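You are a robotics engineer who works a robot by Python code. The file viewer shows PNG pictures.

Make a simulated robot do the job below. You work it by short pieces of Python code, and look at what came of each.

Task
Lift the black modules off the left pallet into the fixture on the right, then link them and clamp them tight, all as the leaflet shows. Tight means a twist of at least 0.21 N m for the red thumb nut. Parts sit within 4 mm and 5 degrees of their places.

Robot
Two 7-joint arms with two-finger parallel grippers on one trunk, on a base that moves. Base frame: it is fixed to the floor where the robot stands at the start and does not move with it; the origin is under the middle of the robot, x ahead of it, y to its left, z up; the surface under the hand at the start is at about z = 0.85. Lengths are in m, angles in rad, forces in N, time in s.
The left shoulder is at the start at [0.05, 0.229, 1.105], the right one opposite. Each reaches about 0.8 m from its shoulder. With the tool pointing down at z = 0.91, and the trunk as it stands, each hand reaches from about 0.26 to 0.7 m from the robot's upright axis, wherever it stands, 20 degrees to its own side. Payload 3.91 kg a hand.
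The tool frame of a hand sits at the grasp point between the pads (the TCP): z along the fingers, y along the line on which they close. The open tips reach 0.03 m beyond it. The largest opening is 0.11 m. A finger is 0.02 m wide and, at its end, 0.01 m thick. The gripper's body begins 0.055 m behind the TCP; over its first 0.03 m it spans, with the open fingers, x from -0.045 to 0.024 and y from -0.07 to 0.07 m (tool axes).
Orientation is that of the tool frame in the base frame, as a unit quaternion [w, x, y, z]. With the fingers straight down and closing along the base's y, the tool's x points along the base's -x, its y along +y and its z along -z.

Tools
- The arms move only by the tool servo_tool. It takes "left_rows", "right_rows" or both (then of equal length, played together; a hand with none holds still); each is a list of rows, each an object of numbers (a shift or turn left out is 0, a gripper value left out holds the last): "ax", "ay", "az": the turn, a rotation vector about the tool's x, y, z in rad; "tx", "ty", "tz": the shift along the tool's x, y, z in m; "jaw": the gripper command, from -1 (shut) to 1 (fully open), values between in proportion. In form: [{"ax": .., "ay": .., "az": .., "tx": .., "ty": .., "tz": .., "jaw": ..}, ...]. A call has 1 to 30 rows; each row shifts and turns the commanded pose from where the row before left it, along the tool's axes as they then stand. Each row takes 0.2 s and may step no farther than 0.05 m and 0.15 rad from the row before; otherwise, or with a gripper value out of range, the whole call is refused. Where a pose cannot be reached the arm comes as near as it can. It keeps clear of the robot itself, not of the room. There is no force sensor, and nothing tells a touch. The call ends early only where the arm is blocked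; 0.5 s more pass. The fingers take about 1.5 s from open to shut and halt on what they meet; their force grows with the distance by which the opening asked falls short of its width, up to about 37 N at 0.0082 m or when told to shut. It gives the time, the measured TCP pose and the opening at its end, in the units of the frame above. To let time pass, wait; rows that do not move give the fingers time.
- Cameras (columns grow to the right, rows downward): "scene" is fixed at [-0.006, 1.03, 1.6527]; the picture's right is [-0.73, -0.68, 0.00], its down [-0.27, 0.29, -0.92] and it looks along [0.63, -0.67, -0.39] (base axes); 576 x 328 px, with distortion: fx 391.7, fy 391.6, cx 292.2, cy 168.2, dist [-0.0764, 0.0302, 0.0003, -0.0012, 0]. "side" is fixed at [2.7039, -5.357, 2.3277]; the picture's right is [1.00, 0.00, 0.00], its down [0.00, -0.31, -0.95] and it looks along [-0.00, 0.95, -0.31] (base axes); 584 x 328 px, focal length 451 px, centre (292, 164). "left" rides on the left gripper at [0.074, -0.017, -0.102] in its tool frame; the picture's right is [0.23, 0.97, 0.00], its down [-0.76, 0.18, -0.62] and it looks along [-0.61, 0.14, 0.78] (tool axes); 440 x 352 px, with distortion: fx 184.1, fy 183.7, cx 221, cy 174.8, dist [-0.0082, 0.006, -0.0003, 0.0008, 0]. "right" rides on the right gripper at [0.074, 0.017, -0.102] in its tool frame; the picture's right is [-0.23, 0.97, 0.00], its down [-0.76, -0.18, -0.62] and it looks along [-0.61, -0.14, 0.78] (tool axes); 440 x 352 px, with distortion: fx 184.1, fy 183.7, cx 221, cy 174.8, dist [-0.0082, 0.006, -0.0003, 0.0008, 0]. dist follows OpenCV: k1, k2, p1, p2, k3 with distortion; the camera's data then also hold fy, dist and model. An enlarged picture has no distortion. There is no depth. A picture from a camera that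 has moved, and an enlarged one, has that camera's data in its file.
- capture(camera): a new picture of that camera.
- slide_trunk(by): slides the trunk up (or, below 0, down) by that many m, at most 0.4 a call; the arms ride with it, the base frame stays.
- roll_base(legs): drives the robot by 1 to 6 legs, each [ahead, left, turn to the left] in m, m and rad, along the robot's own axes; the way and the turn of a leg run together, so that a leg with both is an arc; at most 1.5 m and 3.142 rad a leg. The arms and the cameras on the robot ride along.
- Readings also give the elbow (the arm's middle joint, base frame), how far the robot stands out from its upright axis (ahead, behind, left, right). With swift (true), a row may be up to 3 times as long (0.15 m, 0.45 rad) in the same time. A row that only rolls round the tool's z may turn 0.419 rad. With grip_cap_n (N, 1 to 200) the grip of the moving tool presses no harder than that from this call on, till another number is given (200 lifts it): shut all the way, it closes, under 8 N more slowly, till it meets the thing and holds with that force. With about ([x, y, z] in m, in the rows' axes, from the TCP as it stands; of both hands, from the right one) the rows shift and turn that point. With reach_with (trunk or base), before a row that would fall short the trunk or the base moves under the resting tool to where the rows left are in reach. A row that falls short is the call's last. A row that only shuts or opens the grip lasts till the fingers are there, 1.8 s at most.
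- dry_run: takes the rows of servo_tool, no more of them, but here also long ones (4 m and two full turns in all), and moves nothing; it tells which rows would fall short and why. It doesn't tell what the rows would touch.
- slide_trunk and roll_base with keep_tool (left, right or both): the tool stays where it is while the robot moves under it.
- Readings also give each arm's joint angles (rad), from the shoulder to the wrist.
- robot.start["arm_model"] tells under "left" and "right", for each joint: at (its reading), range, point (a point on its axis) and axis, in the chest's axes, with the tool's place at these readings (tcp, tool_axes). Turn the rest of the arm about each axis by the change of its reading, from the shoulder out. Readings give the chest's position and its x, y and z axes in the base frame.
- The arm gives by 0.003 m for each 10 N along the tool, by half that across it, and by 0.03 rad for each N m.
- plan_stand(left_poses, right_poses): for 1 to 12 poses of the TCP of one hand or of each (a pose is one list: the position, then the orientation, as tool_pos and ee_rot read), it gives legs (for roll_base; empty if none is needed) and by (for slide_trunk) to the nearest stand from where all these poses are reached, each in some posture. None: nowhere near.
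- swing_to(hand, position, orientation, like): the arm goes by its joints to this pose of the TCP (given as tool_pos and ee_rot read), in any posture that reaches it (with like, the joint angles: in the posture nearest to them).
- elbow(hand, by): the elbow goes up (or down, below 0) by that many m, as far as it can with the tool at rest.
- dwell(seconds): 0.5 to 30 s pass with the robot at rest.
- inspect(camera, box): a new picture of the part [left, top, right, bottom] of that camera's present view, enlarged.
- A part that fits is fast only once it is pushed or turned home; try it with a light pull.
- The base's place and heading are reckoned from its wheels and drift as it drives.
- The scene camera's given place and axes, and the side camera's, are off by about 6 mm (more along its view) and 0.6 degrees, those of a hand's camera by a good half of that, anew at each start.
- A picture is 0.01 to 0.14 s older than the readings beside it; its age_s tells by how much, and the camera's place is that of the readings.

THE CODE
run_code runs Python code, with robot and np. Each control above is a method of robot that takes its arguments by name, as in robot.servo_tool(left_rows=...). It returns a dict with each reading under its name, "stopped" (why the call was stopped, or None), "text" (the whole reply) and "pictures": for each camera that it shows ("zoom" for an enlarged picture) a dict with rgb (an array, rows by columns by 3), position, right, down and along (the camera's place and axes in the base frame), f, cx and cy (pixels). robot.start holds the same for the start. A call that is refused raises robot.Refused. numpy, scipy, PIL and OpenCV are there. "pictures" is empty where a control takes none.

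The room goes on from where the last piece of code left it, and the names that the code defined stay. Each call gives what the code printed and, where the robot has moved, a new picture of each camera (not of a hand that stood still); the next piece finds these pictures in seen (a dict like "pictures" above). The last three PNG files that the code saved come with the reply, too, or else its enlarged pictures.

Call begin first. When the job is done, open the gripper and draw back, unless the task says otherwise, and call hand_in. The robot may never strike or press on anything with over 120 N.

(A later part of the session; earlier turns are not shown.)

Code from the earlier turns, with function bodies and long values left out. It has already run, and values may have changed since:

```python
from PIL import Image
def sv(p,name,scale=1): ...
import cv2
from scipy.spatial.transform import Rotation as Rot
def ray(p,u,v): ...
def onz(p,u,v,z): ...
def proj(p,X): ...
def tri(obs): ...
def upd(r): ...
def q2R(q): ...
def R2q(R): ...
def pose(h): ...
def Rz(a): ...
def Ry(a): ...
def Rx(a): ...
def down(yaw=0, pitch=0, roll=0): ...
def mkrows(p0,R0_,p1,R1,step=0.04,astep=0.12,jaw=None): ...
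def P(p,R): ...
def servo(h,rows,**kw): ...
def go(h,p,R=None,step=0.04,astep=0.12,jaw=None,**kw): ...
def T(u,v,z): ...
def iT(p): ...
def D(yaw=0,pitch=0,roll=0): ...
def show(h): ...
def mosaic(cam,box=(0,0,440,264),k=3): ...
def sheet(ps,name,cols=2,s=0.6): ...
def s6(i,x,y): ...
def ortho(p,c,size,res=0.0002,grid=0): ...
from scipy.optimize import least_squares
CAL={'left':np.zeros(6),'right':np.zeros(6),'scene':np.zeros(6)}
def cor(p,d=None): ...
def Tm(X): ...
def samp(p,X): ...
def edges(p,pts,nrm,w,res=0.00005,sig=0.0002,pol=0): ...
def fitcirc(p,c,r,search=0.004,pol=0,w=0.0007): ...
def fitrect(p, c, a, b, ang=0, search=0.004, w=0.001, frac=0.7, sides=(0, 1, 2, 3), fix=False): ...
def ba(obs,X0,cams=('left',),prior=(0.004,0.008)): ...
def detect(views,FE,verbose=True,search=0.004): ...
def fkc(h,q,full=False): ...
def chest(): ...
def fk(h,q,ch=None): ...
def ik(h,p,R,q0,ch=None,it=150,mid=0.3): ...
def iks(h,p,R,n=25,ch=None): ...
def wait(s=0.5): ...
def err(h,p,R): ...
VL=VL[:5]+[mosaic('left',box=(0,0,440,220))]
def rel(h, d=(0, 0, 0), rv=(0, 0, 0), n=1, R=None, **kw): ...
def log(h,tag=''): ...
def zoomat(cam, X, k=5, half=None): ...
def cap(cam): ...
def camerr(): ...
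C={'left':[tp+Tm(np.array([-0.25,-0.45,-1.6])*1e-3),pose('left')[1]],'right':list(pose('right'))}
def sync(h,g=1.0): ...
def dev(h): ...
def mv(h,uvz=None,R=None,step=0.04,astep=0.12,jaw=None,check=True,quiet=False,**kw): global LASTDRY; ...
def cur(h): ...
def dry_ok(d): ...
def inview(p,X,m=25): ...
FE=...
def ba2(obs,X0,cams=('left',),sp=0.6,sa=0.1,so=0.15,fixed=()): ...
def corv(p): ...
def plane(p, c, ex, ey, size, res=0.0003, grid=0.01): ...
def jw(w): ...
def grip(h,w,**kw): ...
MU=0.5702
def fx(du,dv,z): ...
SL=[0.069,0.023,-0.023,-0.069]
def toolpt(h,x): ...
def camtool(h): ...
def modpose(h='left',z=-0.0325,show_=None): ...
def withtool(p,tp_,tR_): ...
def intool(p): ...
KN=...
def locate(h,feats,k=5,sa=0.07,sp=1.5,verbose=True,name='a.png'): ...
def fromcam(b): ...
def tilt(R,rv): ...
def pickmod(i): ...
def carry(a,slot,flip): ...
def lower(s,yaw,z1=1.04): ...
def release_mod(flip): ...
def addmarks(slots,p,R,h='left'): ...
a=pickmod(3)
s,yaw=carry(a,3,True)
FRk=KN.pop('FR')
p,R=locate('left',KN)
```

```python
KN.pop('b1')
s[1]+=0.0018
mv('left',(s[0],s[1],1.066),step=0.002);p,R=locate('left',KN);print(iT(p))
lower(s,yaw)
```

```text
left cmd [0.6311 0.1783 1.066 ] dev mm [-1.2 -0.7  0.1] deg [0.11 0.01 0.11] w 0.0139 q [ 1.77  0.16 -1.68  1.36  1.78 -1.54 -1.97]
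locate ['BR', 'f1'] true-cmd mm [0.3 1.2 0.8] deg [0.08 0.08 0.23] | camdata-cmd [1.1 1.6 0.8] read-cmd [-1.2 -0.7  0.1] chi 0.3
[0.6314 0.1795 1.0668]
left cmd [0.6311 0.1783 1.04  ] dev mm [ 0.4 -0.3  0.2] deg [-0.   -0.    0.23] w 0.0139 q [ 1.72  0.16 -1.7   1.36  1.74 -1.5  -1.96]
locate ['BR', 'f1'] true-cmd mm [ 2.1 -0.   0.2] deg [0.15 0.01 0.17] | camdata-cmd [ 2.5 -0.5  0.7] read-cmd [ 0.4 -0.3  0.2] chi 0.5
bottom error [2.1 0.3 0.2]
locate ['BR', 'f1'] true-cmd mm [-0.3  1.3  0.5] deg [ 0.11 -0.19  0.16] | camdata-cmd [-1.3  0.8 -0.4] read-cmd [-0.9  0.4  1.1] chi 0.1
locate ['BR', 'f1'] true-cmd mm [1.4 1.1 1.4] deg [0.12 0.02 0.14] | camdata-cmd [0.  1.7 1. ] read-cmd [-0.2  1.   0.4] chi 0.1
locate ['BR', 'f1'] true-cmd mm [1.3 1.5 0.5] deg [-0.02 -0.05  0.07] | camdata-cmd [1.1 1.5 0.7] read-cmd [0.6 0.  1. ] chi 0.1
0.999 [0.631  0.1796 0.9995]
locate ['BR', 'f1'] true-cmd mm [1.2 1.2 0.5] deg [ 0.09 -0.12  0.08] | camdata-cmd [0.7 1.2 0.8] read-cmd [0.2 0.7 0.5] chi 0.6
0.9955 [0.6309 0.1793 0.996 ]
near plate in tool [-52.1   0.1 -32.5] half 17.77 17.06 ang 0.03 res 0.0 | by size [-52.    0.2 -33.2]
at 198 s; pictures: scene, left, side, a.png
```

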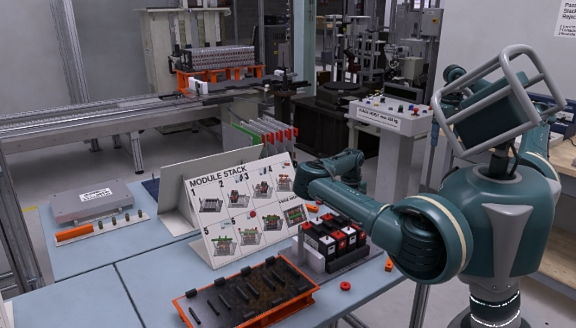

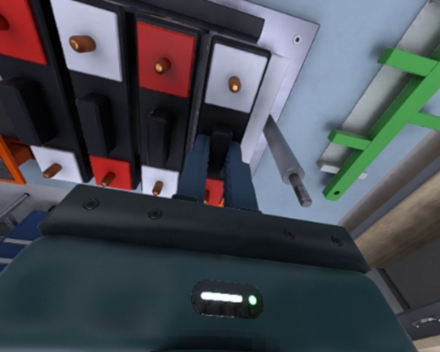

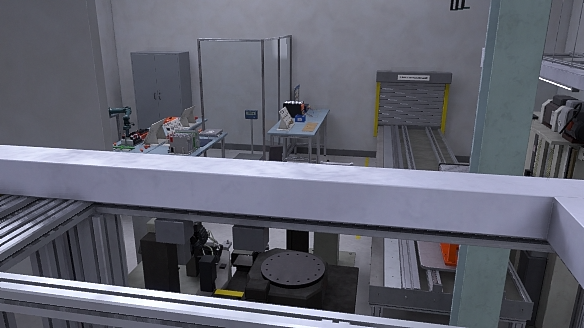

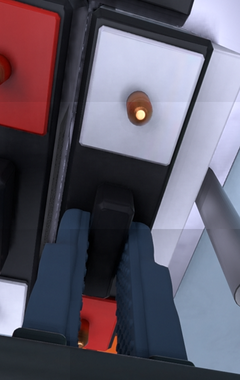

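```python
grip('left',0.030);wait()
c=cur('left');mv('left',(c[0],c[1],1.02),step=0.012,quiet=True);mv('left',(c[0],c[1],1.09),step=0.03)
V2=[]
for (u,v,z,y,p,ro) in [(0.63,0.25,1.08,-170,0,0),(0.60,0.26,1.08,-90,0,0),(0.58,0.24,1.08,0,0,0),(0.50,0.16,1.03,0,0,0)]:
    mv('left',(u,v,z),D(y,p,ro),jaw=1);wait()
    V2.append(mosaic('left',box=(0,0,440,220)))
sheet(V2,'a.png',s=0.6,cols=2)
```

```text
left width 0.0297
left cmd [0.6297 0.1781 1.09  ] dev mm [ 2.1 -1.2  0.6] deg [ 0.01 -0.11 -0.  ] w 0.0297 q [ 1.8   0.16 -1.66  1.33  1.8  -1.57 -1.98]
left cmd [0.63 0.25 1.08] dev mm [0.2 0.2 1.2] deg [-0.02  0.11  0.17] w 0.1099 q [ 1.81  0.38 -1.7   1.51  1.79 -1.55 -1.85]
left cmd [0.6  0.26 1.08] dev mm [-0.1 -0.5  0.8] deg [ 0.19 -0.31  0.1 ] w 0.1099 q [ 1.91  0.43 -1.79  1.66  1.86 -1.47 -0.39]
left cmd [0.58 0.24 1.08] dev mm [-1.7 -2.3  1. ] deg [ 0.25 -0.21  0.42] w 0.1099 q [ 2.03  0.36 -1.92  1.71  1.98 -1.35  1.23]
left cmd [0.5  0.16 1.03] dev mm [ 0.8  0.  -0. ] deg [ 0.24 -0.09  0.07] w 0.1099 q [ 1.98  0.14 -1.93  1.84  1.91 -1.2   1.57]
at 212 s; pictures: scene, left, side, a.png
```

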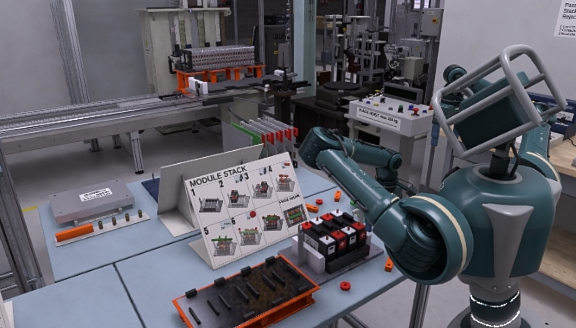

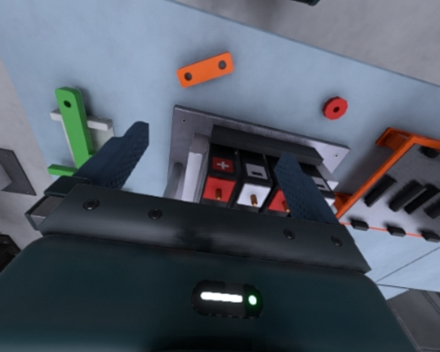

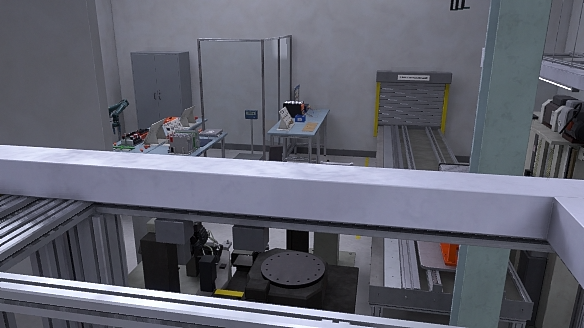

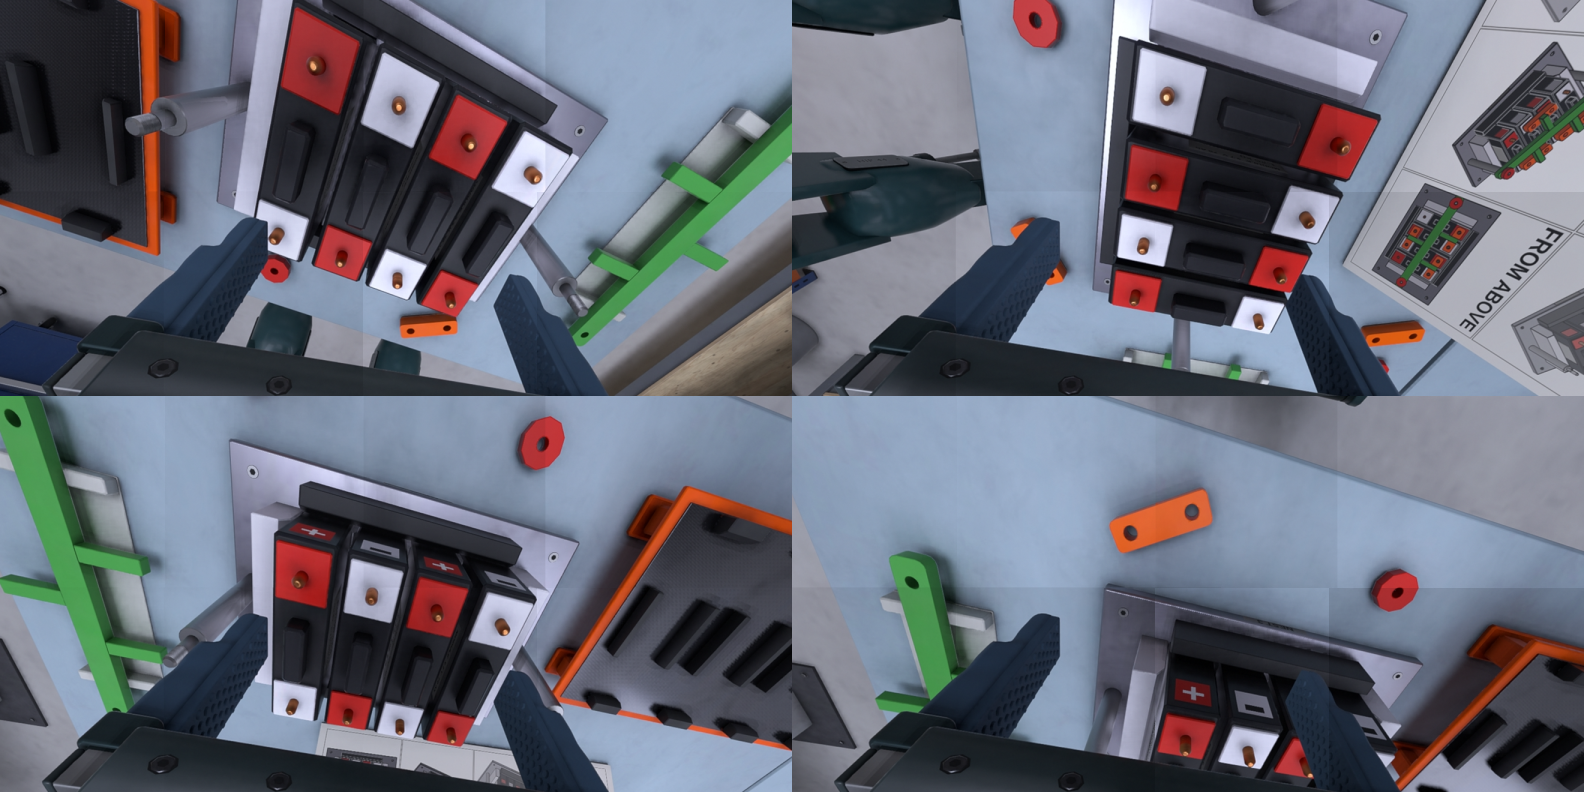

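```python
KN['FR']=FRk
FE2={n:KN[n] for n in('FL','FR','BL','BR','nut')}
def det(views,FE,search=0.003,tiles=None):
    obs=[]
    for i,p in enumerate(views):
        q=cor(p)
        for n,f in FE.items():
            if not inview(q,f[1],m=12): continue
            pol=f[3] if len(f)>3 else (1 if f[2]<0.0025 else 0)
            c,r,e=fitcirc(q,f[1],f[2],search=search,pol=pol,w=min(0.0007,f[2]*0.4));ok=e<0.12 and abs(r-f[2])<0.00045
            if ok: obs.append((n,p,proj(q,Tm(c))[0]))
            if tiles is not None:
                im=ortho(q,c,0.016,0.00016).copy();cv2.circle(im,(50,50),max(1,int(r/0.00016)),(0,255,0) if ok else (255,0,0),1);cv2.putText(im,'%d %s %.1f'%(i,n,r*1000),(0,10),0,0.35,(255,255,0),1);tiles.append(im)
    return obs
for k in range(4):
    FE2['sf%d'%(k+1)]=('c',fx(-0.0522,SL[k],0.9795),0.0016,-1);FE2['sb%d'%(k+1)]=('c',fx(0.0522,SL[k],0.9795),0.0016,-1)
FE2['pL']=('c',fx(0,0.1316,1.014),0.003,0);FE2['pR']=('c',fx(0,-0.1316,1.014),0.003,0)
FE2['la']=('c',[0.4792,0.1139,0.866],0.005,0);FE2['lb']=('c',[0.4547,0.1528,0.866],0.005,0)
tl=[];obs=det(V2,FE2,tiles=tl)
obs+=det([VL[i] for i in(1,2,3,8,9,10,11,12)],{n:FE2[n] for n in('FL','FR','BL','BR','nut','pL','pR','la','lb')},tiles=tl)
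sheet(tl,'a.png',cols=14,s=1)
```

```text
at 212 s; pictures: a.png
```

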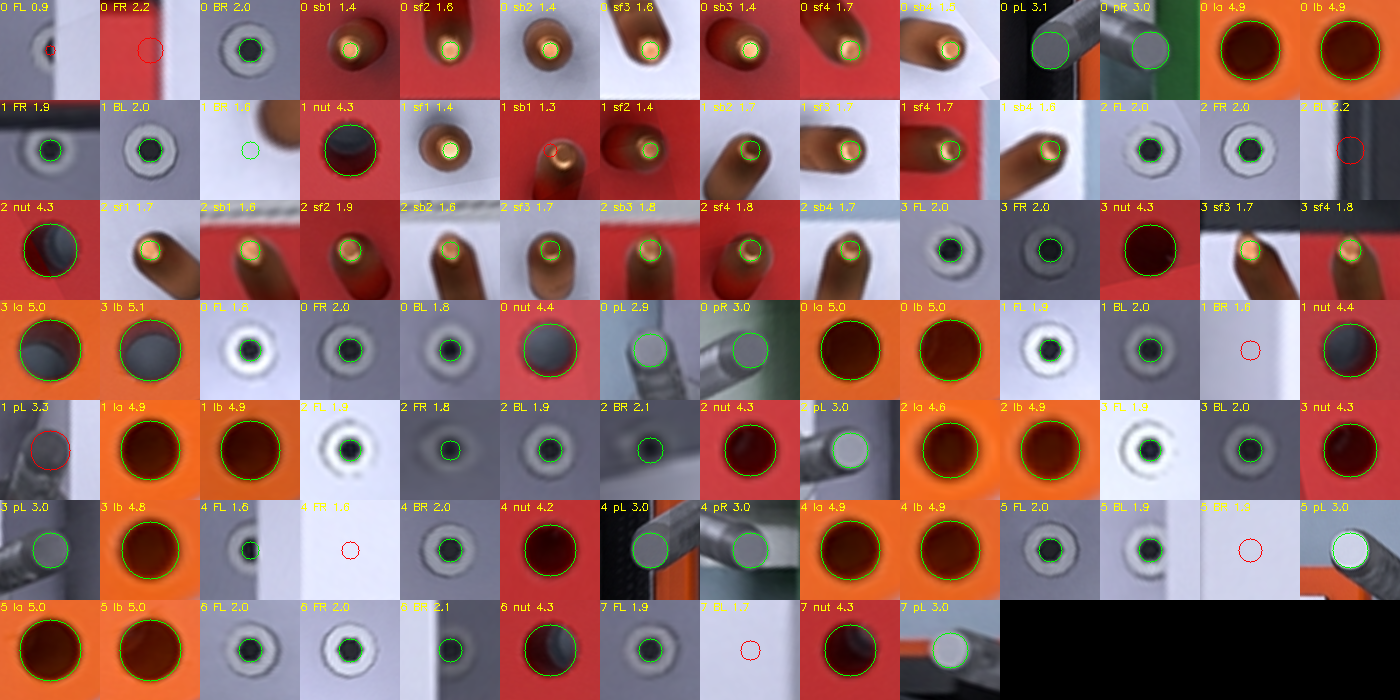

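```python
obs=[o for o in obs if not(o[0]=='BR' and o[1] is V2[1]) and not(o[0]=='FL' and o[1] is VL[9])]
old=detect(VL,{n:f for n,f in FE.items() if n[0] in'wr' or n in('FL','BL','nut')},verbose=False,search=0.002)
allobs=obs+[o for o in old if not any(o[0]==o2[0] and o[1] is o2[1] for o2 in obs)]
X0={n:np.array(f[1]) for n,f in {**FE,**FE2}.items()}
X,res,sd=ba2(allobs,X0,sp=0.55,sa=0.06)
print(CAL['left'],sd[:6],np.sqrt((res**2).mean()))
for i,n in enumerate(X): print(n,X[n],sum(o[0]==n for o in allobs),np.round((X[n]-X0[n])*1000,1))
print(np.linalg.norm(X['la']-X['lb']),np.linalg.norm(X['pL']-X['pR']))
L1c=(X['la']+X['lb'])/2;d=X['lb']-X['la'];L1a=np.degrees(np.arctan2(d[1],d[0]));print(L1c,L1a)
print(fitrect(corv(V2[3]),L1c,0.035,0.011,ang=L1a,w=0.002))
e1=Rz(L1a)[:,0]
sheet([plane(corv(V2[3]),L1c,[0,-1,0],[1,0,0],(0.1,0.08),0.0002),plane(corv(VL[10]),L1c,[0,-1,0],[1,0,0],(0.1,0.08),0.0002),
 plane(corv(V2[0]),[0.631,0.379,0.99],[1,0,0],[0,0,1],(0.1,0.08),0.0002),plane(corv(VL[11]),[0.631,0.379,0.99],[1,0,0],[0,0,1],(0.1,0.08),0.0002)],'a.png',s=1)
```

```text
[ 0.003   0.0002 -0.0043  0.0063  0.003  -0.0059] [0.0002 0.0007 0.001  0.0005 0.0007 0.0008] 0.09182088997364755
FL [0.5435 0.3795 0.8639] 13 [-0.2  0.2  0.2]
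BL [0.7192 0.379  0.8638] 9 [0.1 0.2 0.1]
FR [0.5427 0.1161 0.8638] 6 [-0.2  0.   0.1]
BR [0.7183 0.1154 0.8635] 4 [ 0.  -0.1 -0.2]
nut [0.4732 0.3297 0.8647] 11 [-0.1  0.1  0.4]
w1 [0.518  0.4789 1.0079] 6 [ 0.  -0.1  0.9]
r1 [0.6219 0.479  1.0081] 7 [-0.7 -0.   1.1]
w2 [0.518  0.5648 1.0078] 4 [-0.  -0.4  0.8]
r2 [0.6227 0.5647 1.0075] 3 [ 0.1 -0.5  0.5]
w3 [0.518  0.6507 1.0078] 5 [-0.  -0.7  0.8]
r3 [0.6225 0.6507 1.0085] 2 [-0.1 -0.7  1.5]
w4 [0.5178 0.7364 1.0081] 3 [-0.2 -1.2  1.1]
r4 [0.6227 0.7375 1.007 ] 3 [ 0.1 -0.1 -0. ]
sf1 [0.5784 0.3165 0.9791] 2 [-0.6 -0.  -0.4]
sb1 [0.6821 0.3161 0.9792] 2 [-1.3 -0.2 -0.3]
sf2 [0.5796 0.2699 0.979 ] 3 [ 0.8 -0.6 -0.5]
sb2 [0.6833 0.2699 0.9787] 3 [ 0.  -0.3 -0.8]
sf3 [0.5791 0.2254 0.9788] 4 [ 0.4  0.9 -0.7]
sb3 [0.6827 0.2249 0.9788] 2 [-0.5  0.7 -0.7]
sf4 [0.5794 0.1798 0.979 ] 4 [ 0.8  1.2 -0.5]
sb4 [0.6829 0.1793 0.9786] 3 [-0.1  1.  -0.9]
pL [0.6312 0.3792 1.0148] 7 [-0.1  0.2  0.8]
pR [0.6306 0.1158 1.0147] 3 [-0.1  0.   0.7]
la [0.4803 0.1148 0.8688] 7 [1.1 0.9 2.8]
lb [0.4574 0.1545 0.8688] 8 [2.7 1.7 2.8]
0.04584379321454721 0.26335889204026
[0.4688 0.1347 0.8688] 119.9920717766572
(array([0.4688, 0.1347, 0.8688]), np.float64(0.035860326748019845), np.float64(0.010936769983699142), np.float64(119.97995661040655), 0.030900883738992288)
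at 212 s; pictures: a.png
```

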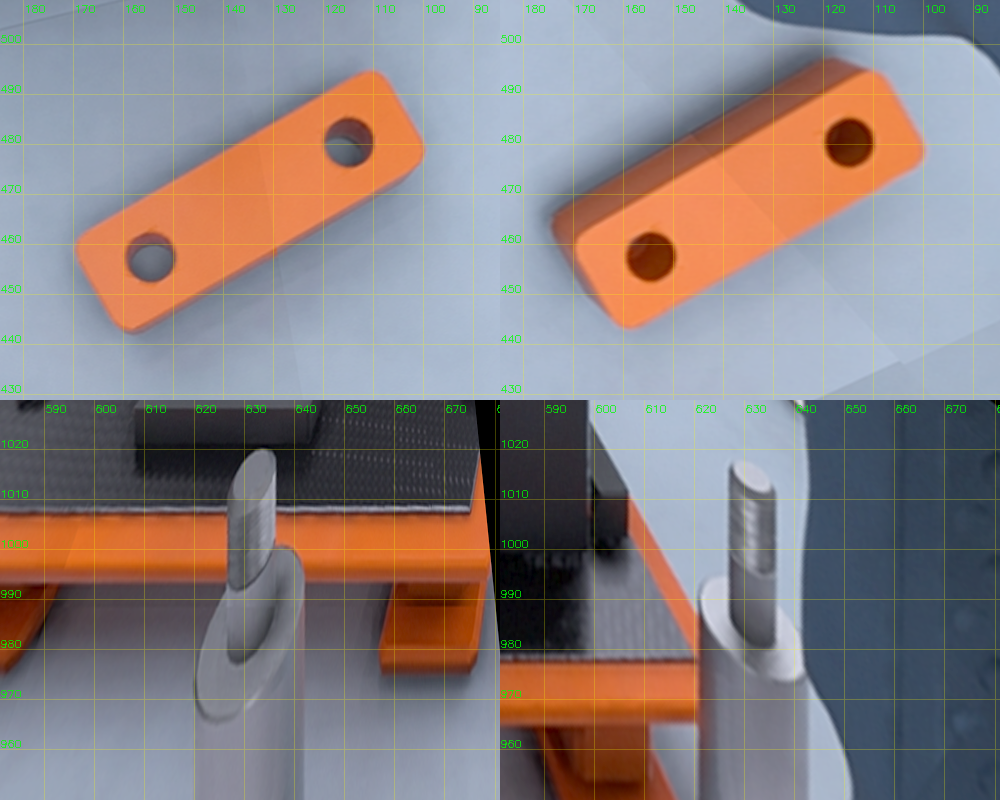

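```python
for n in('FL','FR','BL','BR'): KN[n]=('c',X[n],0.0019)
KN['nut']=('c',X['nut'],0.0043);KN.pop('f1',None)
for n in X:
    if n[0]=='s': KN[n]=('c',X[n],0.0016,-1)
KN['pL']=('c',X['pL'],0.003,0);KN['pR']=('c',X['pR'],0.003,0)
def locate(h,feats,k=5,sa=0.06,sp=1.0,verbose=True,tiles=None,search=0.003):
    b=cap(h);ob=[]
    for n,f in feats.items():
        if not inview(cor(b),f[1],m=5): continue
        z=zoomat(h,f[1],k,b);q=cor(z)
        pol=f[3] if len(f)>3 else (1 if f[2]<0.0025 else 0)
        c,r,e=fitcirc(q,f[1],f[2],search=search,pol=pol,w=min(0.0007,f[2]*0.4));ok=e<0.12 and abs(r-f[2])<0.0004
        if ok: ob.append((n,z,proj(q,Tm(c))[0],np.array(f[1])))
        if tiles is not None:
            im=ortho(q,c,0.02,0.0002).copy();cv2.circle(im,(50,50),max(1,int(r/0.0002)),(0,255,0) if ok else (255,0,0),1);cv2.putText(im,'%s %.1f'%(n,r*1000),(0,10),0,0.35,(255,255,0),1);tiles.append(im)
    p0,R0_=fromcam(b)
    def f(x,rob=True):
        r=[];Rr=Rot.from_rotvec(np.radians(x[3:])).as_matrix()@R0_
        for n,z,uv,Xk in ob:
            q=cor(withtool(z,p0+x[:3]/1000,Rr));Xw=Tm(Xk)
            e=(proj(q,Xw)[0]-uv)/q['f']*np.linalg.norm(Xw-q['position'])*1000/0.15
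            s=np.linalg.norm(e)+1e-9;r+=list(e/s*np.sqrt(4*np.log1p(s*s/4)) if rob else e)
        return np.r_[r,x[:3]/sp,x[3:]/sa]
    s=least_squares(f,np.zeros(6));x=s.x
    p=p0+x[:3]/1000;R=Rot.from_rotvec(np.radians(x[3:])).as_matrix()@R0_
    rs=np.linalg.norm(f(x,False)[:-6].reshape(-1,2),axis=1)*0.15
    if verbose: print('locate',' '.join('%s:%.1f'%(o[0],e) for o,e in zip(ob,rs)),'| true-cmd',np.round(iT(p-C[h][0])*1000,1),'deg',np.round(np.degrees(iT(Rot.from_matrix(R@C[h][1].T).as_rotvec())),2),'| cam-cmd',np.round(iT(p0-C[h][0])*1000,1))
    return p,R
def linkpose(h,z,name=None,search=0.004):
    # link in the tool's pseudo table axes; z: height of its top below the TCP
    m=mosaic(h,box=(180,60,270,200) if h=='left' else (170,60,260,200),k=5);q=intool(m)
    c,r,e=fitcirc(q,[-0.023,0,z],0.005,search=search)
    cc,a_,b_,ang,e2=fitrect(q,c,0.0129,0.011,search=0,w=0.0012,sides=(1,2,3),frac=0.6)
    o=iT(q['position']);c2=o+(c-o)*0.011/b_
    print('near hole',np.round(c*1000,1),'r',round(r*1000,2),'res',round(e,2),'| half width',round(b_*1000,2),'ang',round(ang,2),'| by size',np.round(c2*1000,1))
    if name: sheet([m['rgb'],plane(q,[-0.005,0,z],[0,-1,0],[1,0,0],(0.06,0.09),0.00013,0.005)],name,s=1)
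    return c,ang,m
mv('left',(L1c[0],L1c[1],0.99),D(L1a-180),jaw=jw(0.045))
mv('left',(L1c[0],L1c[1],0.912),step=0.02);wait()
c,ang,m=linkpose('left',0.8688-0.912,'a.png')
```

```text
left cmd [0.4688 0.1347 0.99  ] dev mm [-0.2  0.1 -0.2] deg [ 0.06 -0.15 -0.21] w 0.0447 q [ 1.84  0.06 -1.9   1.87  1.75 -1.21  0.68]
left cmd [0.4688 0.1347 0.912 ] dev mm [-1.  -1.4 -0.7] deg [ 0.06 -0.15 -0.05] w 0.0447 q [ 1.71 -0.   -2.04  1.82  1.6  -1.09  0.73]
near hole [-22.1   1.4 -43.2] r 5.01 res 0.05 | half width 11.24 ang -0.06 | by size [-23.3   1.1 -40.1]
at 216 s; pictures: scene, left, side, a.png
```

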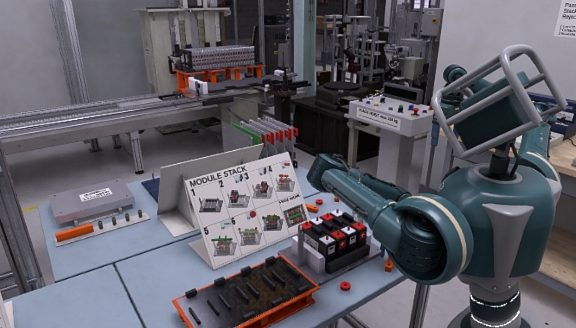

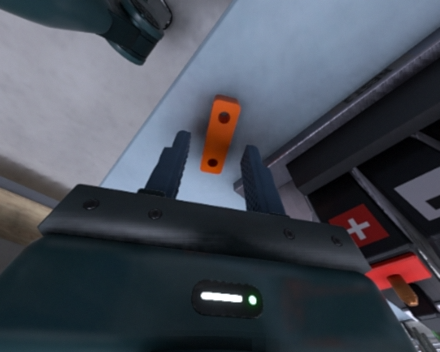

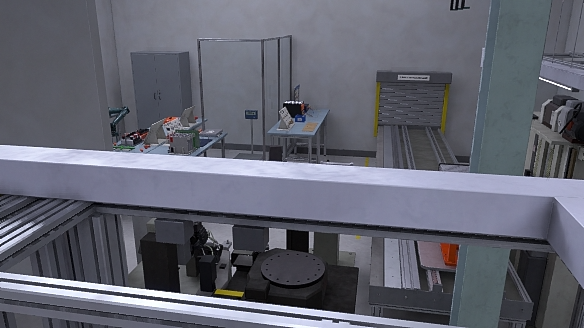

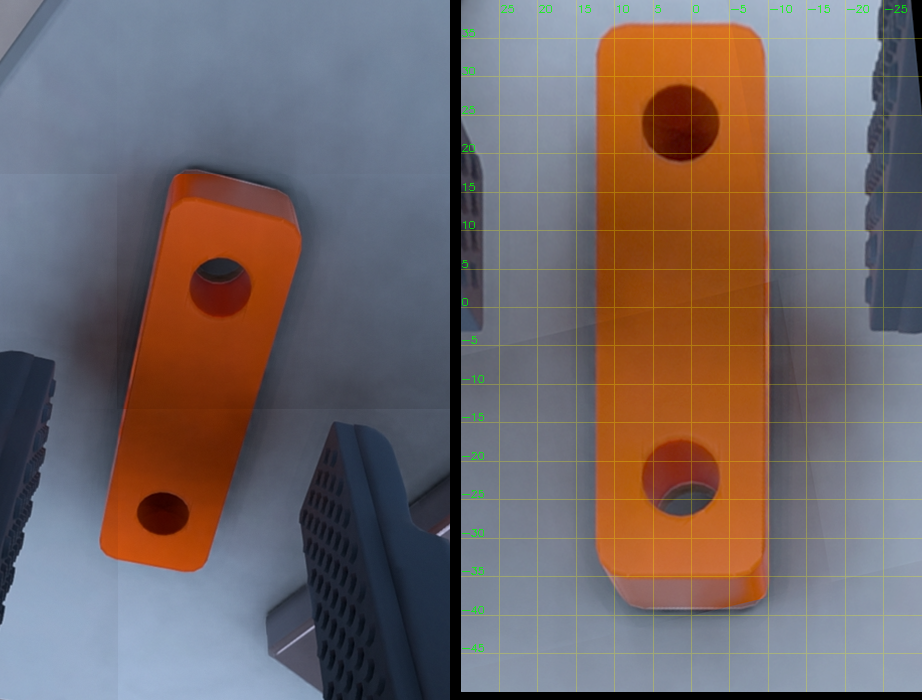

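```python
def linkpose(h,z,name=None,search=0.004):
    m=mosaic(h,box=(180,70,270,215) if h=='left' else (170,70,260,215),k=5);q=intool(m)
    c1,r1,e1=fitcirc(q,[-0.023,0,z],0.005,search=search)
    c2,r2,e2=fitcirc(q,c1+[0.046,0,0],0.005,search=0.002)
    o=iT(q['position']);sc=0.046/np.linalg.norm(c2-c1);d=c2-c1;ang=np.degrees(np.arctan2(d[1],d[0]))
    c=o+((c1+c2)/2-o)*sc
    print('holes',np.round(c1*1000,1),np.round(c2*1000,1),'r',round(r1*1000,2),round(r2*1000,2),'res',round(e1,2),round(e2,2),'| centre',np.round(c*1000,1),'ang',round(ang,2))
    if name: sheet([m['rgb'],plane(q,[-0.0,0,z],[0,-1,0],[1,0,0],(0.06,0.09),0.00013,0.005)],name,s=1)
    return c,ang,m
c,ang,m=linkpose('left',0.8688-0.912)
d=Rz(L1a-180)@np.array([c[0],c[1],0])
mv('left',(L1c[0]+d[0]*0.8,L1c[1]+d[1]*0.8,0.885),step=0.01)
c,ang,m=linkpose('left',0.8688-0.885)
```

```text
holes [-22.2   1.4 -43.2] [ 24.    1.4 -43.2] r 5.02 5.01 res 0.05 0.0 | centre [  0.7   1.4 -42.8] ang 0.01
left cmd [0.47   0.1347 0.885 ] dev mm [-0.4  0.5 -0.3] deg [ 0.06 -0.15 -0.05] w 0.0447 q [ 1.66 -0.02 -2.09  1.77  1.56 -1.05  0.73]
holes [-22.9  -1.6 -16.2] [ 22.8  -1.6 -16.2] r 4.94 4.97 res 0.05 0.01 | centre [  0.3  -1.5 -16.8] ang -0.03
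at 217 s; pictures: scene, left, side, 797_zoom.png, 798_zoom.png, 799_zoom.png
```

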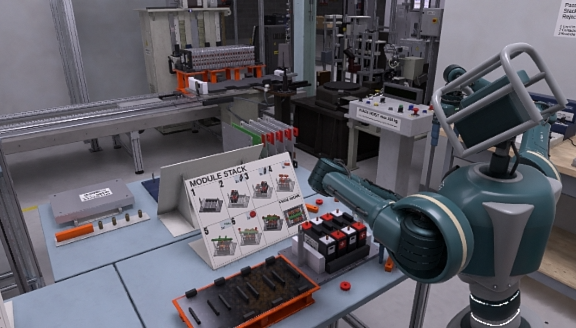

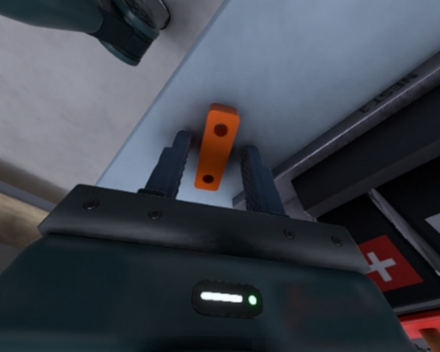

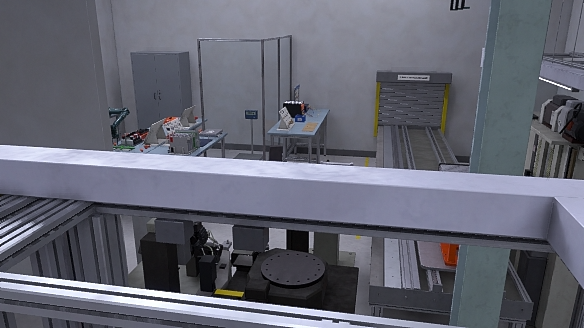

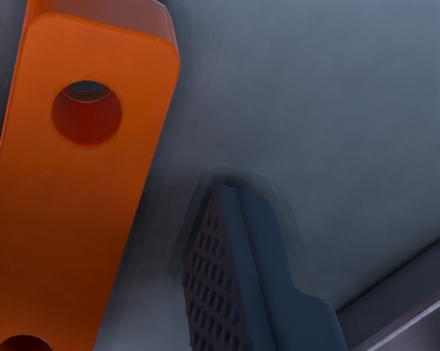

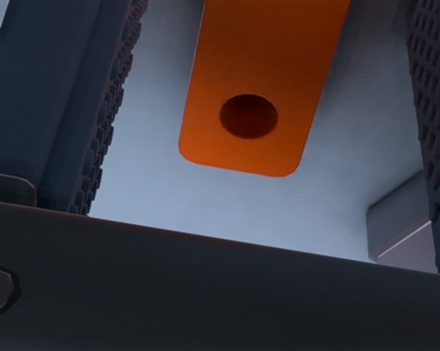

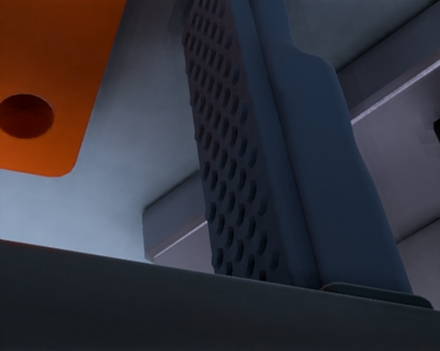

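```python
def noimg(): Image.new('RGB',(8,8)).save('a.png')
grip('left',0);wait()
mv('left',cur('left')+[0,0,0.02],step=0.01)
lc,la,m=linkpose('left',-0.0168)
mv('left',cur('left')+[0,0,0.145])
def linktarget(A,B,lc,la):
    # A: the stud nearer to the camera
    d=B-A;yaw=np.degrees(np.arctan2(d[1],d[0]))-la
    return (A+B)/2-Rz(yaw)@lc,yaw
t,yaw=linktarget(X['sf2'],X['sf3'],lc,la);print(t,yaw)   # t[2]: TCP height with the link's top at the stud tips
mv('left',(t[0],t[1],1.05),D(yaw),step=0.03)
mv('left',(t[0],t[1],t[2]+0.018+0.005),step=0.012);wait()
tl=[];p,R=locate('left',KN,tiles=tl);print(iT(p)-t)
sheet(tl,'b.png',cols=10,s=1);sv(mosaic('left',box=(110,0,330,220),k=4),'a.png')
```

```text
left width 0.0212
left cmd [0.47   0.1347 0.905 ] dev mm [ 0.3 -1.6 -0.8] deg [ 0.06 -0.15 -0.05] w 0.0212 q [ 1.69 -0.   -2.05  1.8   1.59 -1.08  0.72]
holes [-22.7   0.6 -16.8] [ 23.3   0.7 -16.8] r 4.94 4.98 res 0.05 0.02 | centre [  0.3   0.7 -16.8] ang 0.08
left cmd [0.47   0.1347 1.05  ] dev mm [3.9 0.7 0.3] deg [ 0.06 -0.15 -0.05] w 0.0212 q [ 1.94  0.1  -1.79  1.85  1.89 -1.31  0.62]
[0.5787 0.248  0.9957] -90.7543188856304
left cmd [0.5787 0.248  1.05  ] dev mm [-1.1  0.4  1. ] deg [-0.   -0.    0.35] w 0.0212 q [ 1.88  0.42 -1.83  1.75  1.83 -1.4  -0.31]
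left cmd [0.5787 0.248  1.0187] dev mm [-0.1  0.2  1.1] deg [ 0.19 -0.31  0.28] w 0.0212 q [ 1.83  0.41 -1.86  1.75  1.77 -1.35 -0.29]
locate BL:0.0 sf1:0.0 sb1:0.0 sb2:5.3 | true-cmd [0.1 1.2 1.6] deg [ 0.25 -0.15  0.42] | cam-cmd [-0.7  0.   1.5]
[0.0001 0.0012 0.0246]
at 224 s; pictures: scene, left, side, b.png, a.png
```

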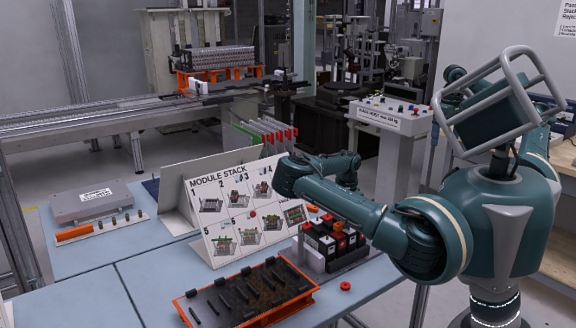

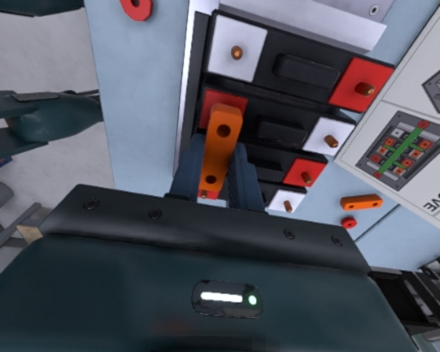

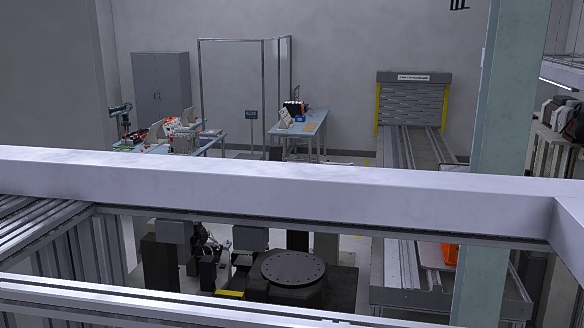

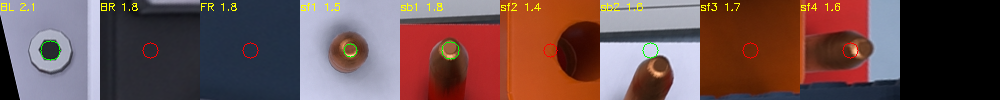

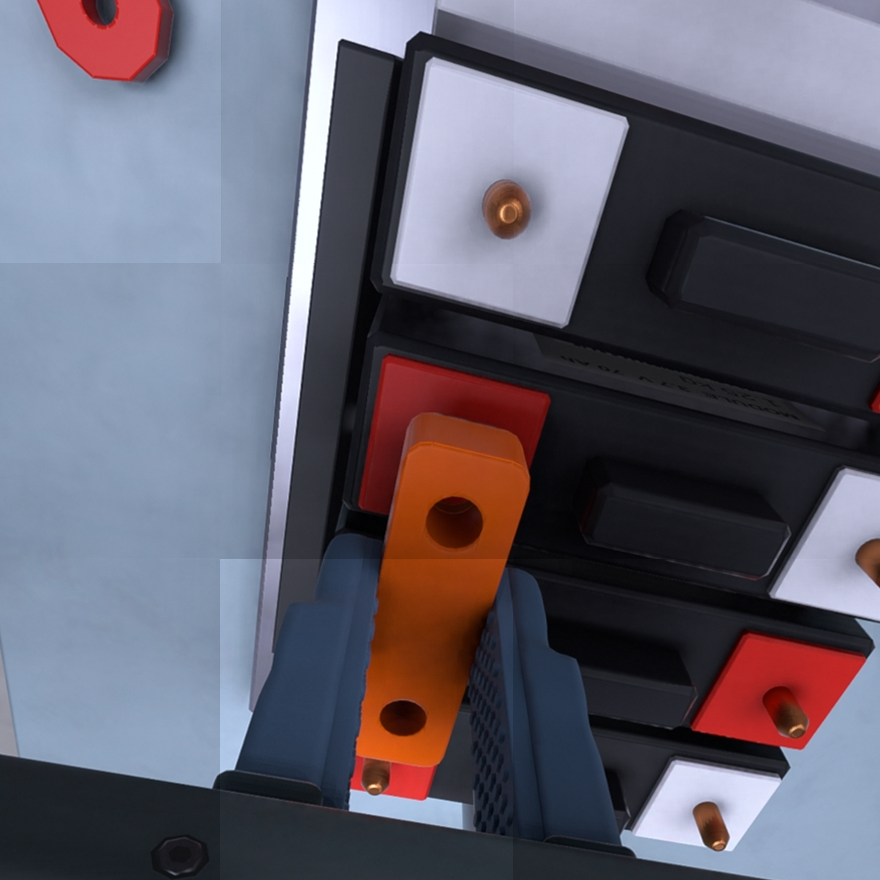

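```python
K1={n:KN[n] for n in('BL','sf1','sb1','sb2','sb3')}
t1=t-[0.0001,0.0012,0]
for z in(1.014,1.009,1.003):
    mv('left',(t1[0],t1[1],z),D(yaw-0.3),step=0.003,quiet=True)
    p,R=locate('left',K1,search=0.0015);e=iT(p)-[t[0],t[1],z];print(z,np.round(e*1000,1))
    if e[2]>0.003: break
    t1[:2]-=0.5*e[:2]
lc2,la2,m=linkpose('left',-0.0168,'a.png')
```

```text
locate sf1:0.2 sb1:0.1 sb2:0.2 | true-cmd [-0.4  0.6  0.6] deg [ 0.33 -0.22  0.13] | cam-cmd [-0.4  0.3  0.4]
1.014 [-0.5 -0.6  0.6]
locate BL:0.1 sf1:0.1 sb1:0.3 | true-cmd [-0.9  0.4  1.5] deg [ 0.28 -0.13  0.17] | cam-cmd [-1.8  0.2  0.3]
1.009 [-0.8 -0.4  1.5]
locate sf1:0.5 sb1:0.2 sb2:0.2 | true-cmd [-0.4  1.2  2.3] deg [ 0.23 -0.18  0.13] | cam-cmd [-0.6  1.2  1. ]
1.003 [0.2 0.5 2.3]
holes [-22.6   0.6 -16.8] [ 23.4   0.7 -16.8] r 4.96 4.97 res 0.05 0.0 | centre [  0.4   0.7 -16.9] ang 0.09
at 226 s; pictures: scene, left, side, a.png
```

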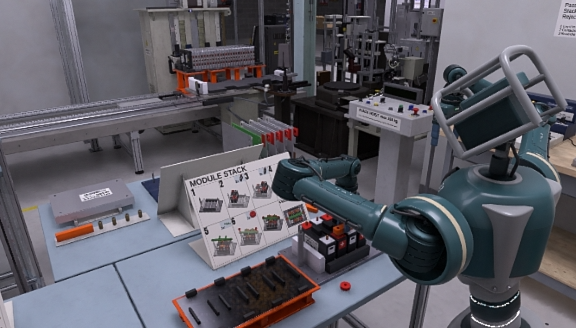

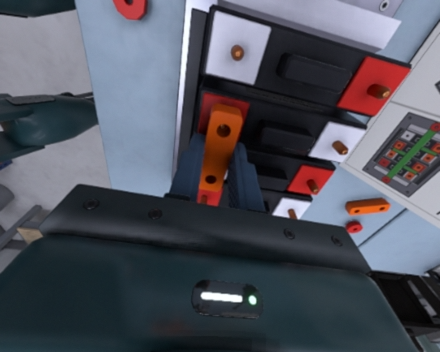

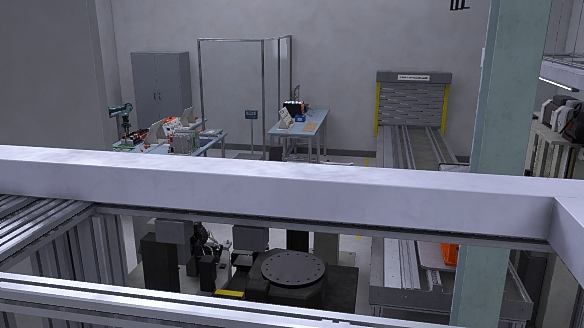

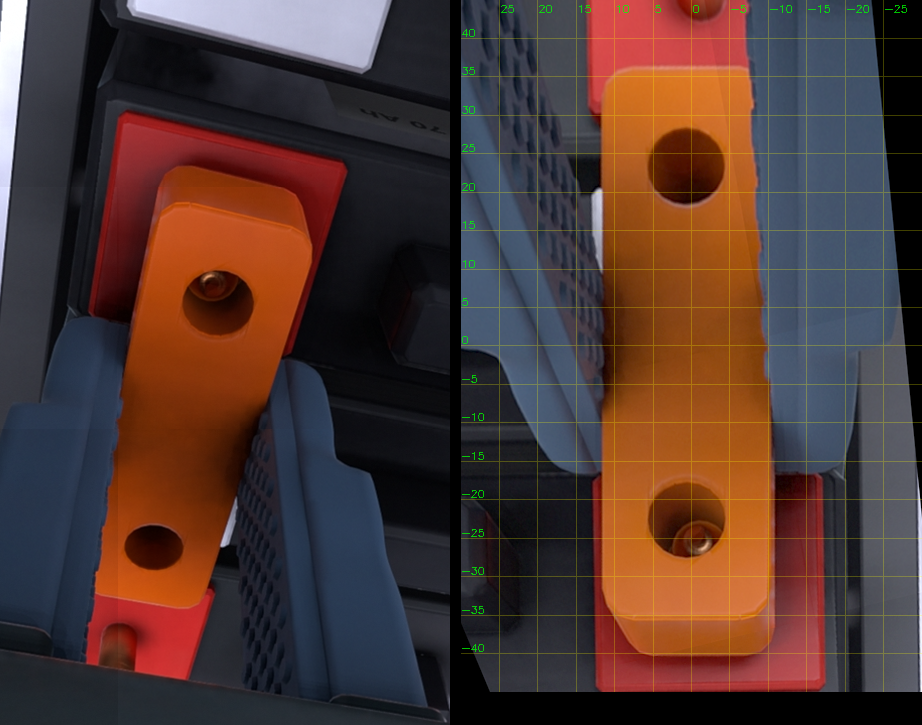

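```python
for z in(0.9995,0.9965,0.994):
    mv('left',(t1[0],t1[1],z),step=0.003,quiet=True)
    p,R=locate('left',K1,search=0.002);print(z,iT(p))
lc2,la2,m=linkpose('left',-0.0168,'a.png')
r=robot.inspect(camera='scene',box=[305,205,355,250]); sv(r['pictures']['zoom'],'b.png',1.5)
```

```text
locate sf1:0.1 sb1:0.1 | true-cmd [0.1 1.3 2.7] deg [ 0.25 -0.07  0.16] | cam-cmd [0.  0.9 2.6]
0.9995 [0.5792 0.2484 1.0022]
locate BL:0.0 sf1:0.6 sb1:0.2 sb2:0.2 | true-cmd [-0.1  1.4  5.2] deg [ 0.16 -0.19  0.11] | cam-cmd [-0.3  2.   4.8]
0.9965 [0.5791 0.2485 1.0017]
locate sf1:0.1 sb1:0.1 | true-cmd [-0.6  1.1  8. ] deg [ 0.02 -0.33  0.24] | cam-cmd [-1.3  0.5  7.3]
0.994 [0.5786 0.2482 1.002 ]
holes [-22.6   0.6 -16.8] [ 23.4   0.7 -16.8] r 4.94 4.98 res 0.05 0.01 | centre [  0.5   0.7 -16.9] ang 0.09
at 228 s; pictures: scene, left, side, a.png, b.png
```

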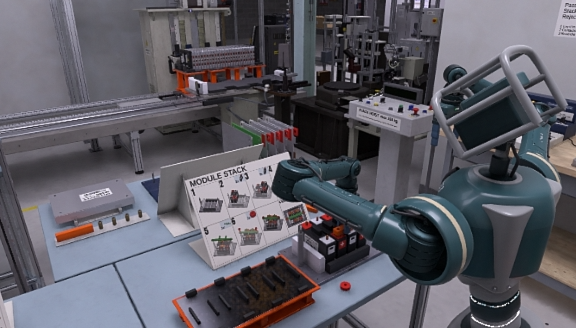

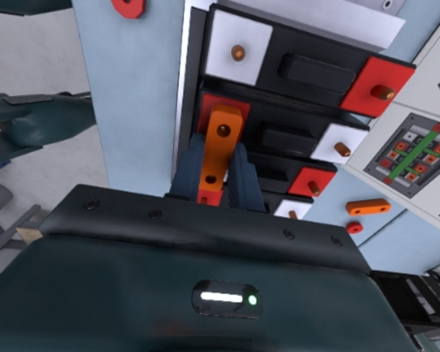

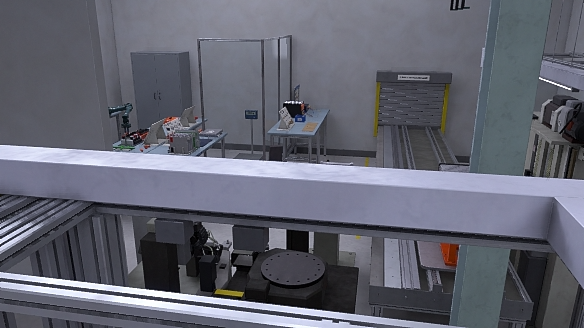

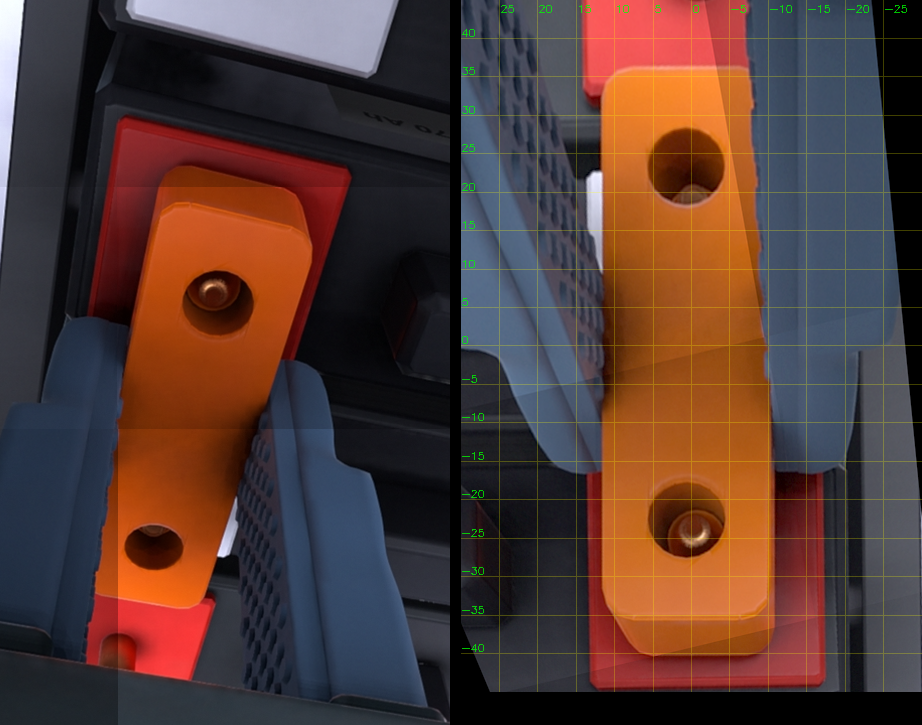

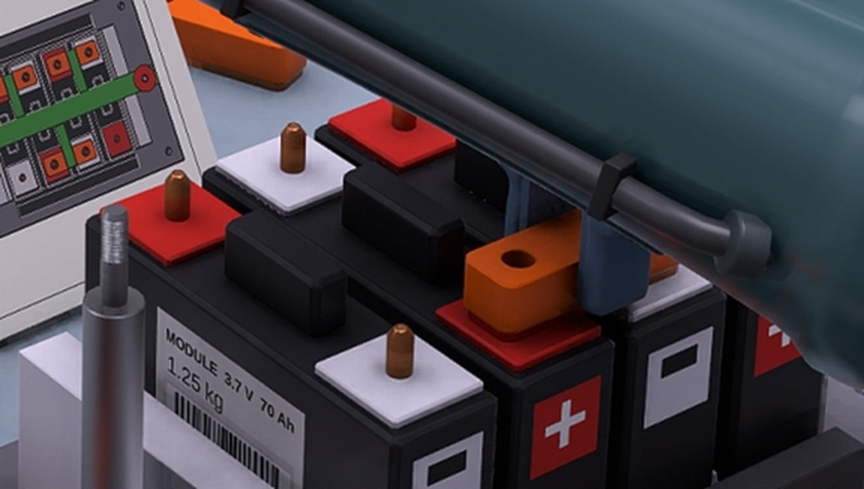

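```python
mv('left',(t1[0],t1[1],1.0005),step=0.004,quiet=True)
p,R=locate('left',K1,search=0.002);print(iT(p))
q=intool(m);o=iT(q['position']);print('cam',o)
print('h',(o[2]+0.0168)*((o[0]+0.0355)/(o[0]+0.0402)-1))
r=robot.inspect(camera='scene',box=[326,222,350,240]); sv(r['pictures']['zoom'],'b.png',2)
z=zoomat('left',X['sf2']+[0,0.01,-0.01],5)
qq=cor(withtool(z,p,R))
sheet([plane(qq,[X['sf2'][0],X['sf2'][1],0.9635],[0,-1,0],[1,0,0],(0.06,0.06),0.00012,0.005),plane(qq,[X['sf2'][0],iT(p)[1]+0.0355,0.975],[1,0,0],[0,0,1],(0.06,0.06),0.00012,0.005)],'a.png',s=1)
```

```text
locate sf1:0.1 sb1:0.1 sb2:0.3 | true-cmd [-0.5  0.7  1.4] deg [ 0.3  -0.15  0.14] | cam-cmd [-0.5  0.1  2.5]
[0.5786 0.2477 1.0019]
cam [-0.0765 -0.014   0.1044]
h 0.015677711425051553
at 229 s; pictures: scene, side, b.png, a.png
```

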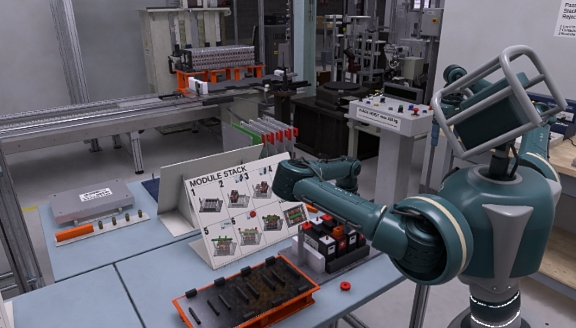

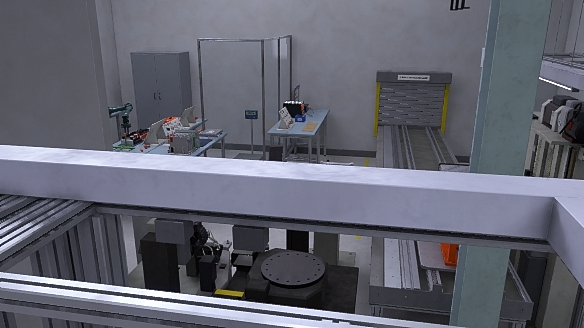

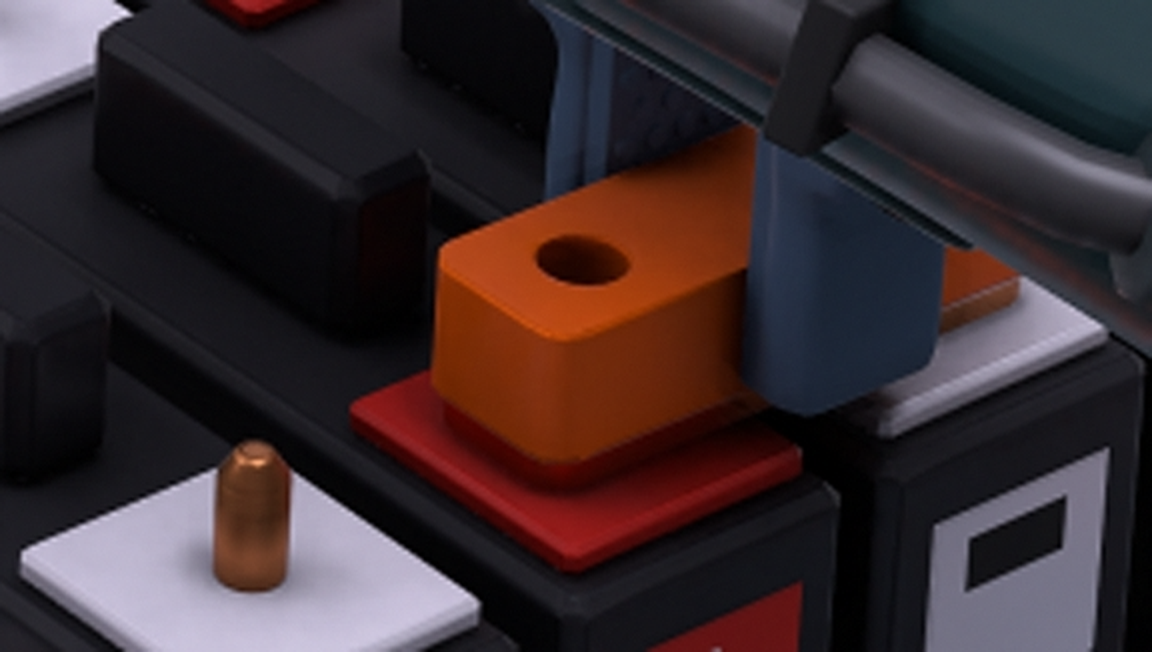

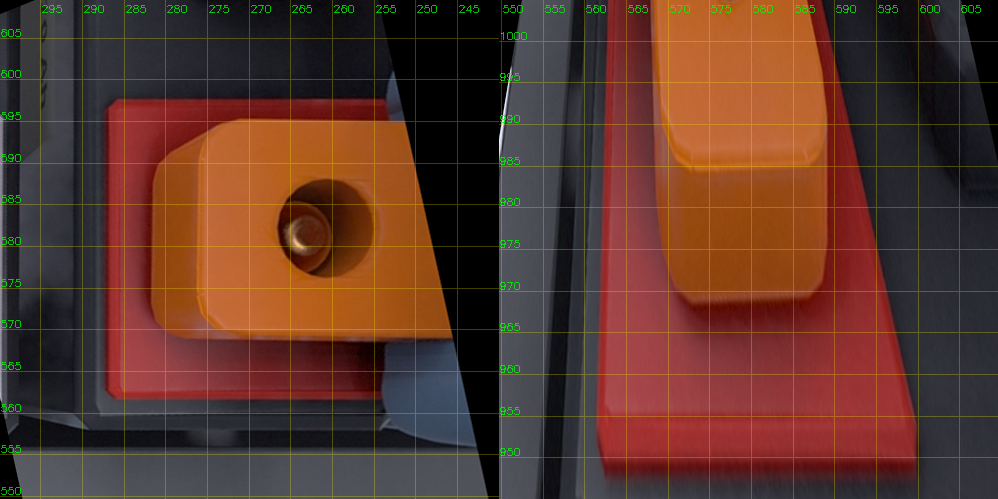

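```python
def planez(p,c,ang,size,res=0.00015):
    # vertical plane through c along the heading ang
    ex=Rz(ang)[:,0];nx,ny=int(size[0]/res),int(size[1]/res)
    a=(np.arange(nx)-(nx-1)/2)*res;b=-(np.arange(ny)-(ny-1)/2)*res
    im=np.clip(samp(p,np.array(c)+a[None,:,None]*ex+b[:,None,None]*np.array([0,0,1.])),0,255);im=(255*(im/255)**0.7).astype(np.uint8)
    ov=im.copy();B=c[2]+b
    for g in np.arange(np.ceil(B.min()/0.005),np.floor(B.max()/0.005)+1)*0.005:
        y=int(np.abs(B-g).argmin());cv2.line(ov,(0,y),(nx,y),(255,255,0),1);cv2.putText(im,'%d'%round(g*1000),(0,y-2),0,0.35,(0,255,0),1)
    return cv2.addWeighted(im,0.8,ov,0.2,0)
n_=Rz(L1a-90)[:,0]
ims=[planez(corv(v),L1c+0.011*n_-[0,0,0.01],L1a,(0.1,0.045)) for v in (V2[0],VL[9],VL[10],VL[3])]
ims+=[planez(corv(v),X['nut']+0.015*Rz(a)[:,0]-[0,0,0.008],a+90,(0.1,0.045)) for v,a in ((V2[0],2),(V2[3],-100))]
sheet(ims,'a.png',s=1)
r=robot.inspect(camera='scene',box=[300,190,350,218]); sv(r['pictures']['zoom'],'b.png',2)
```

```text
at 229 s; pictures: a.png, b.png
```

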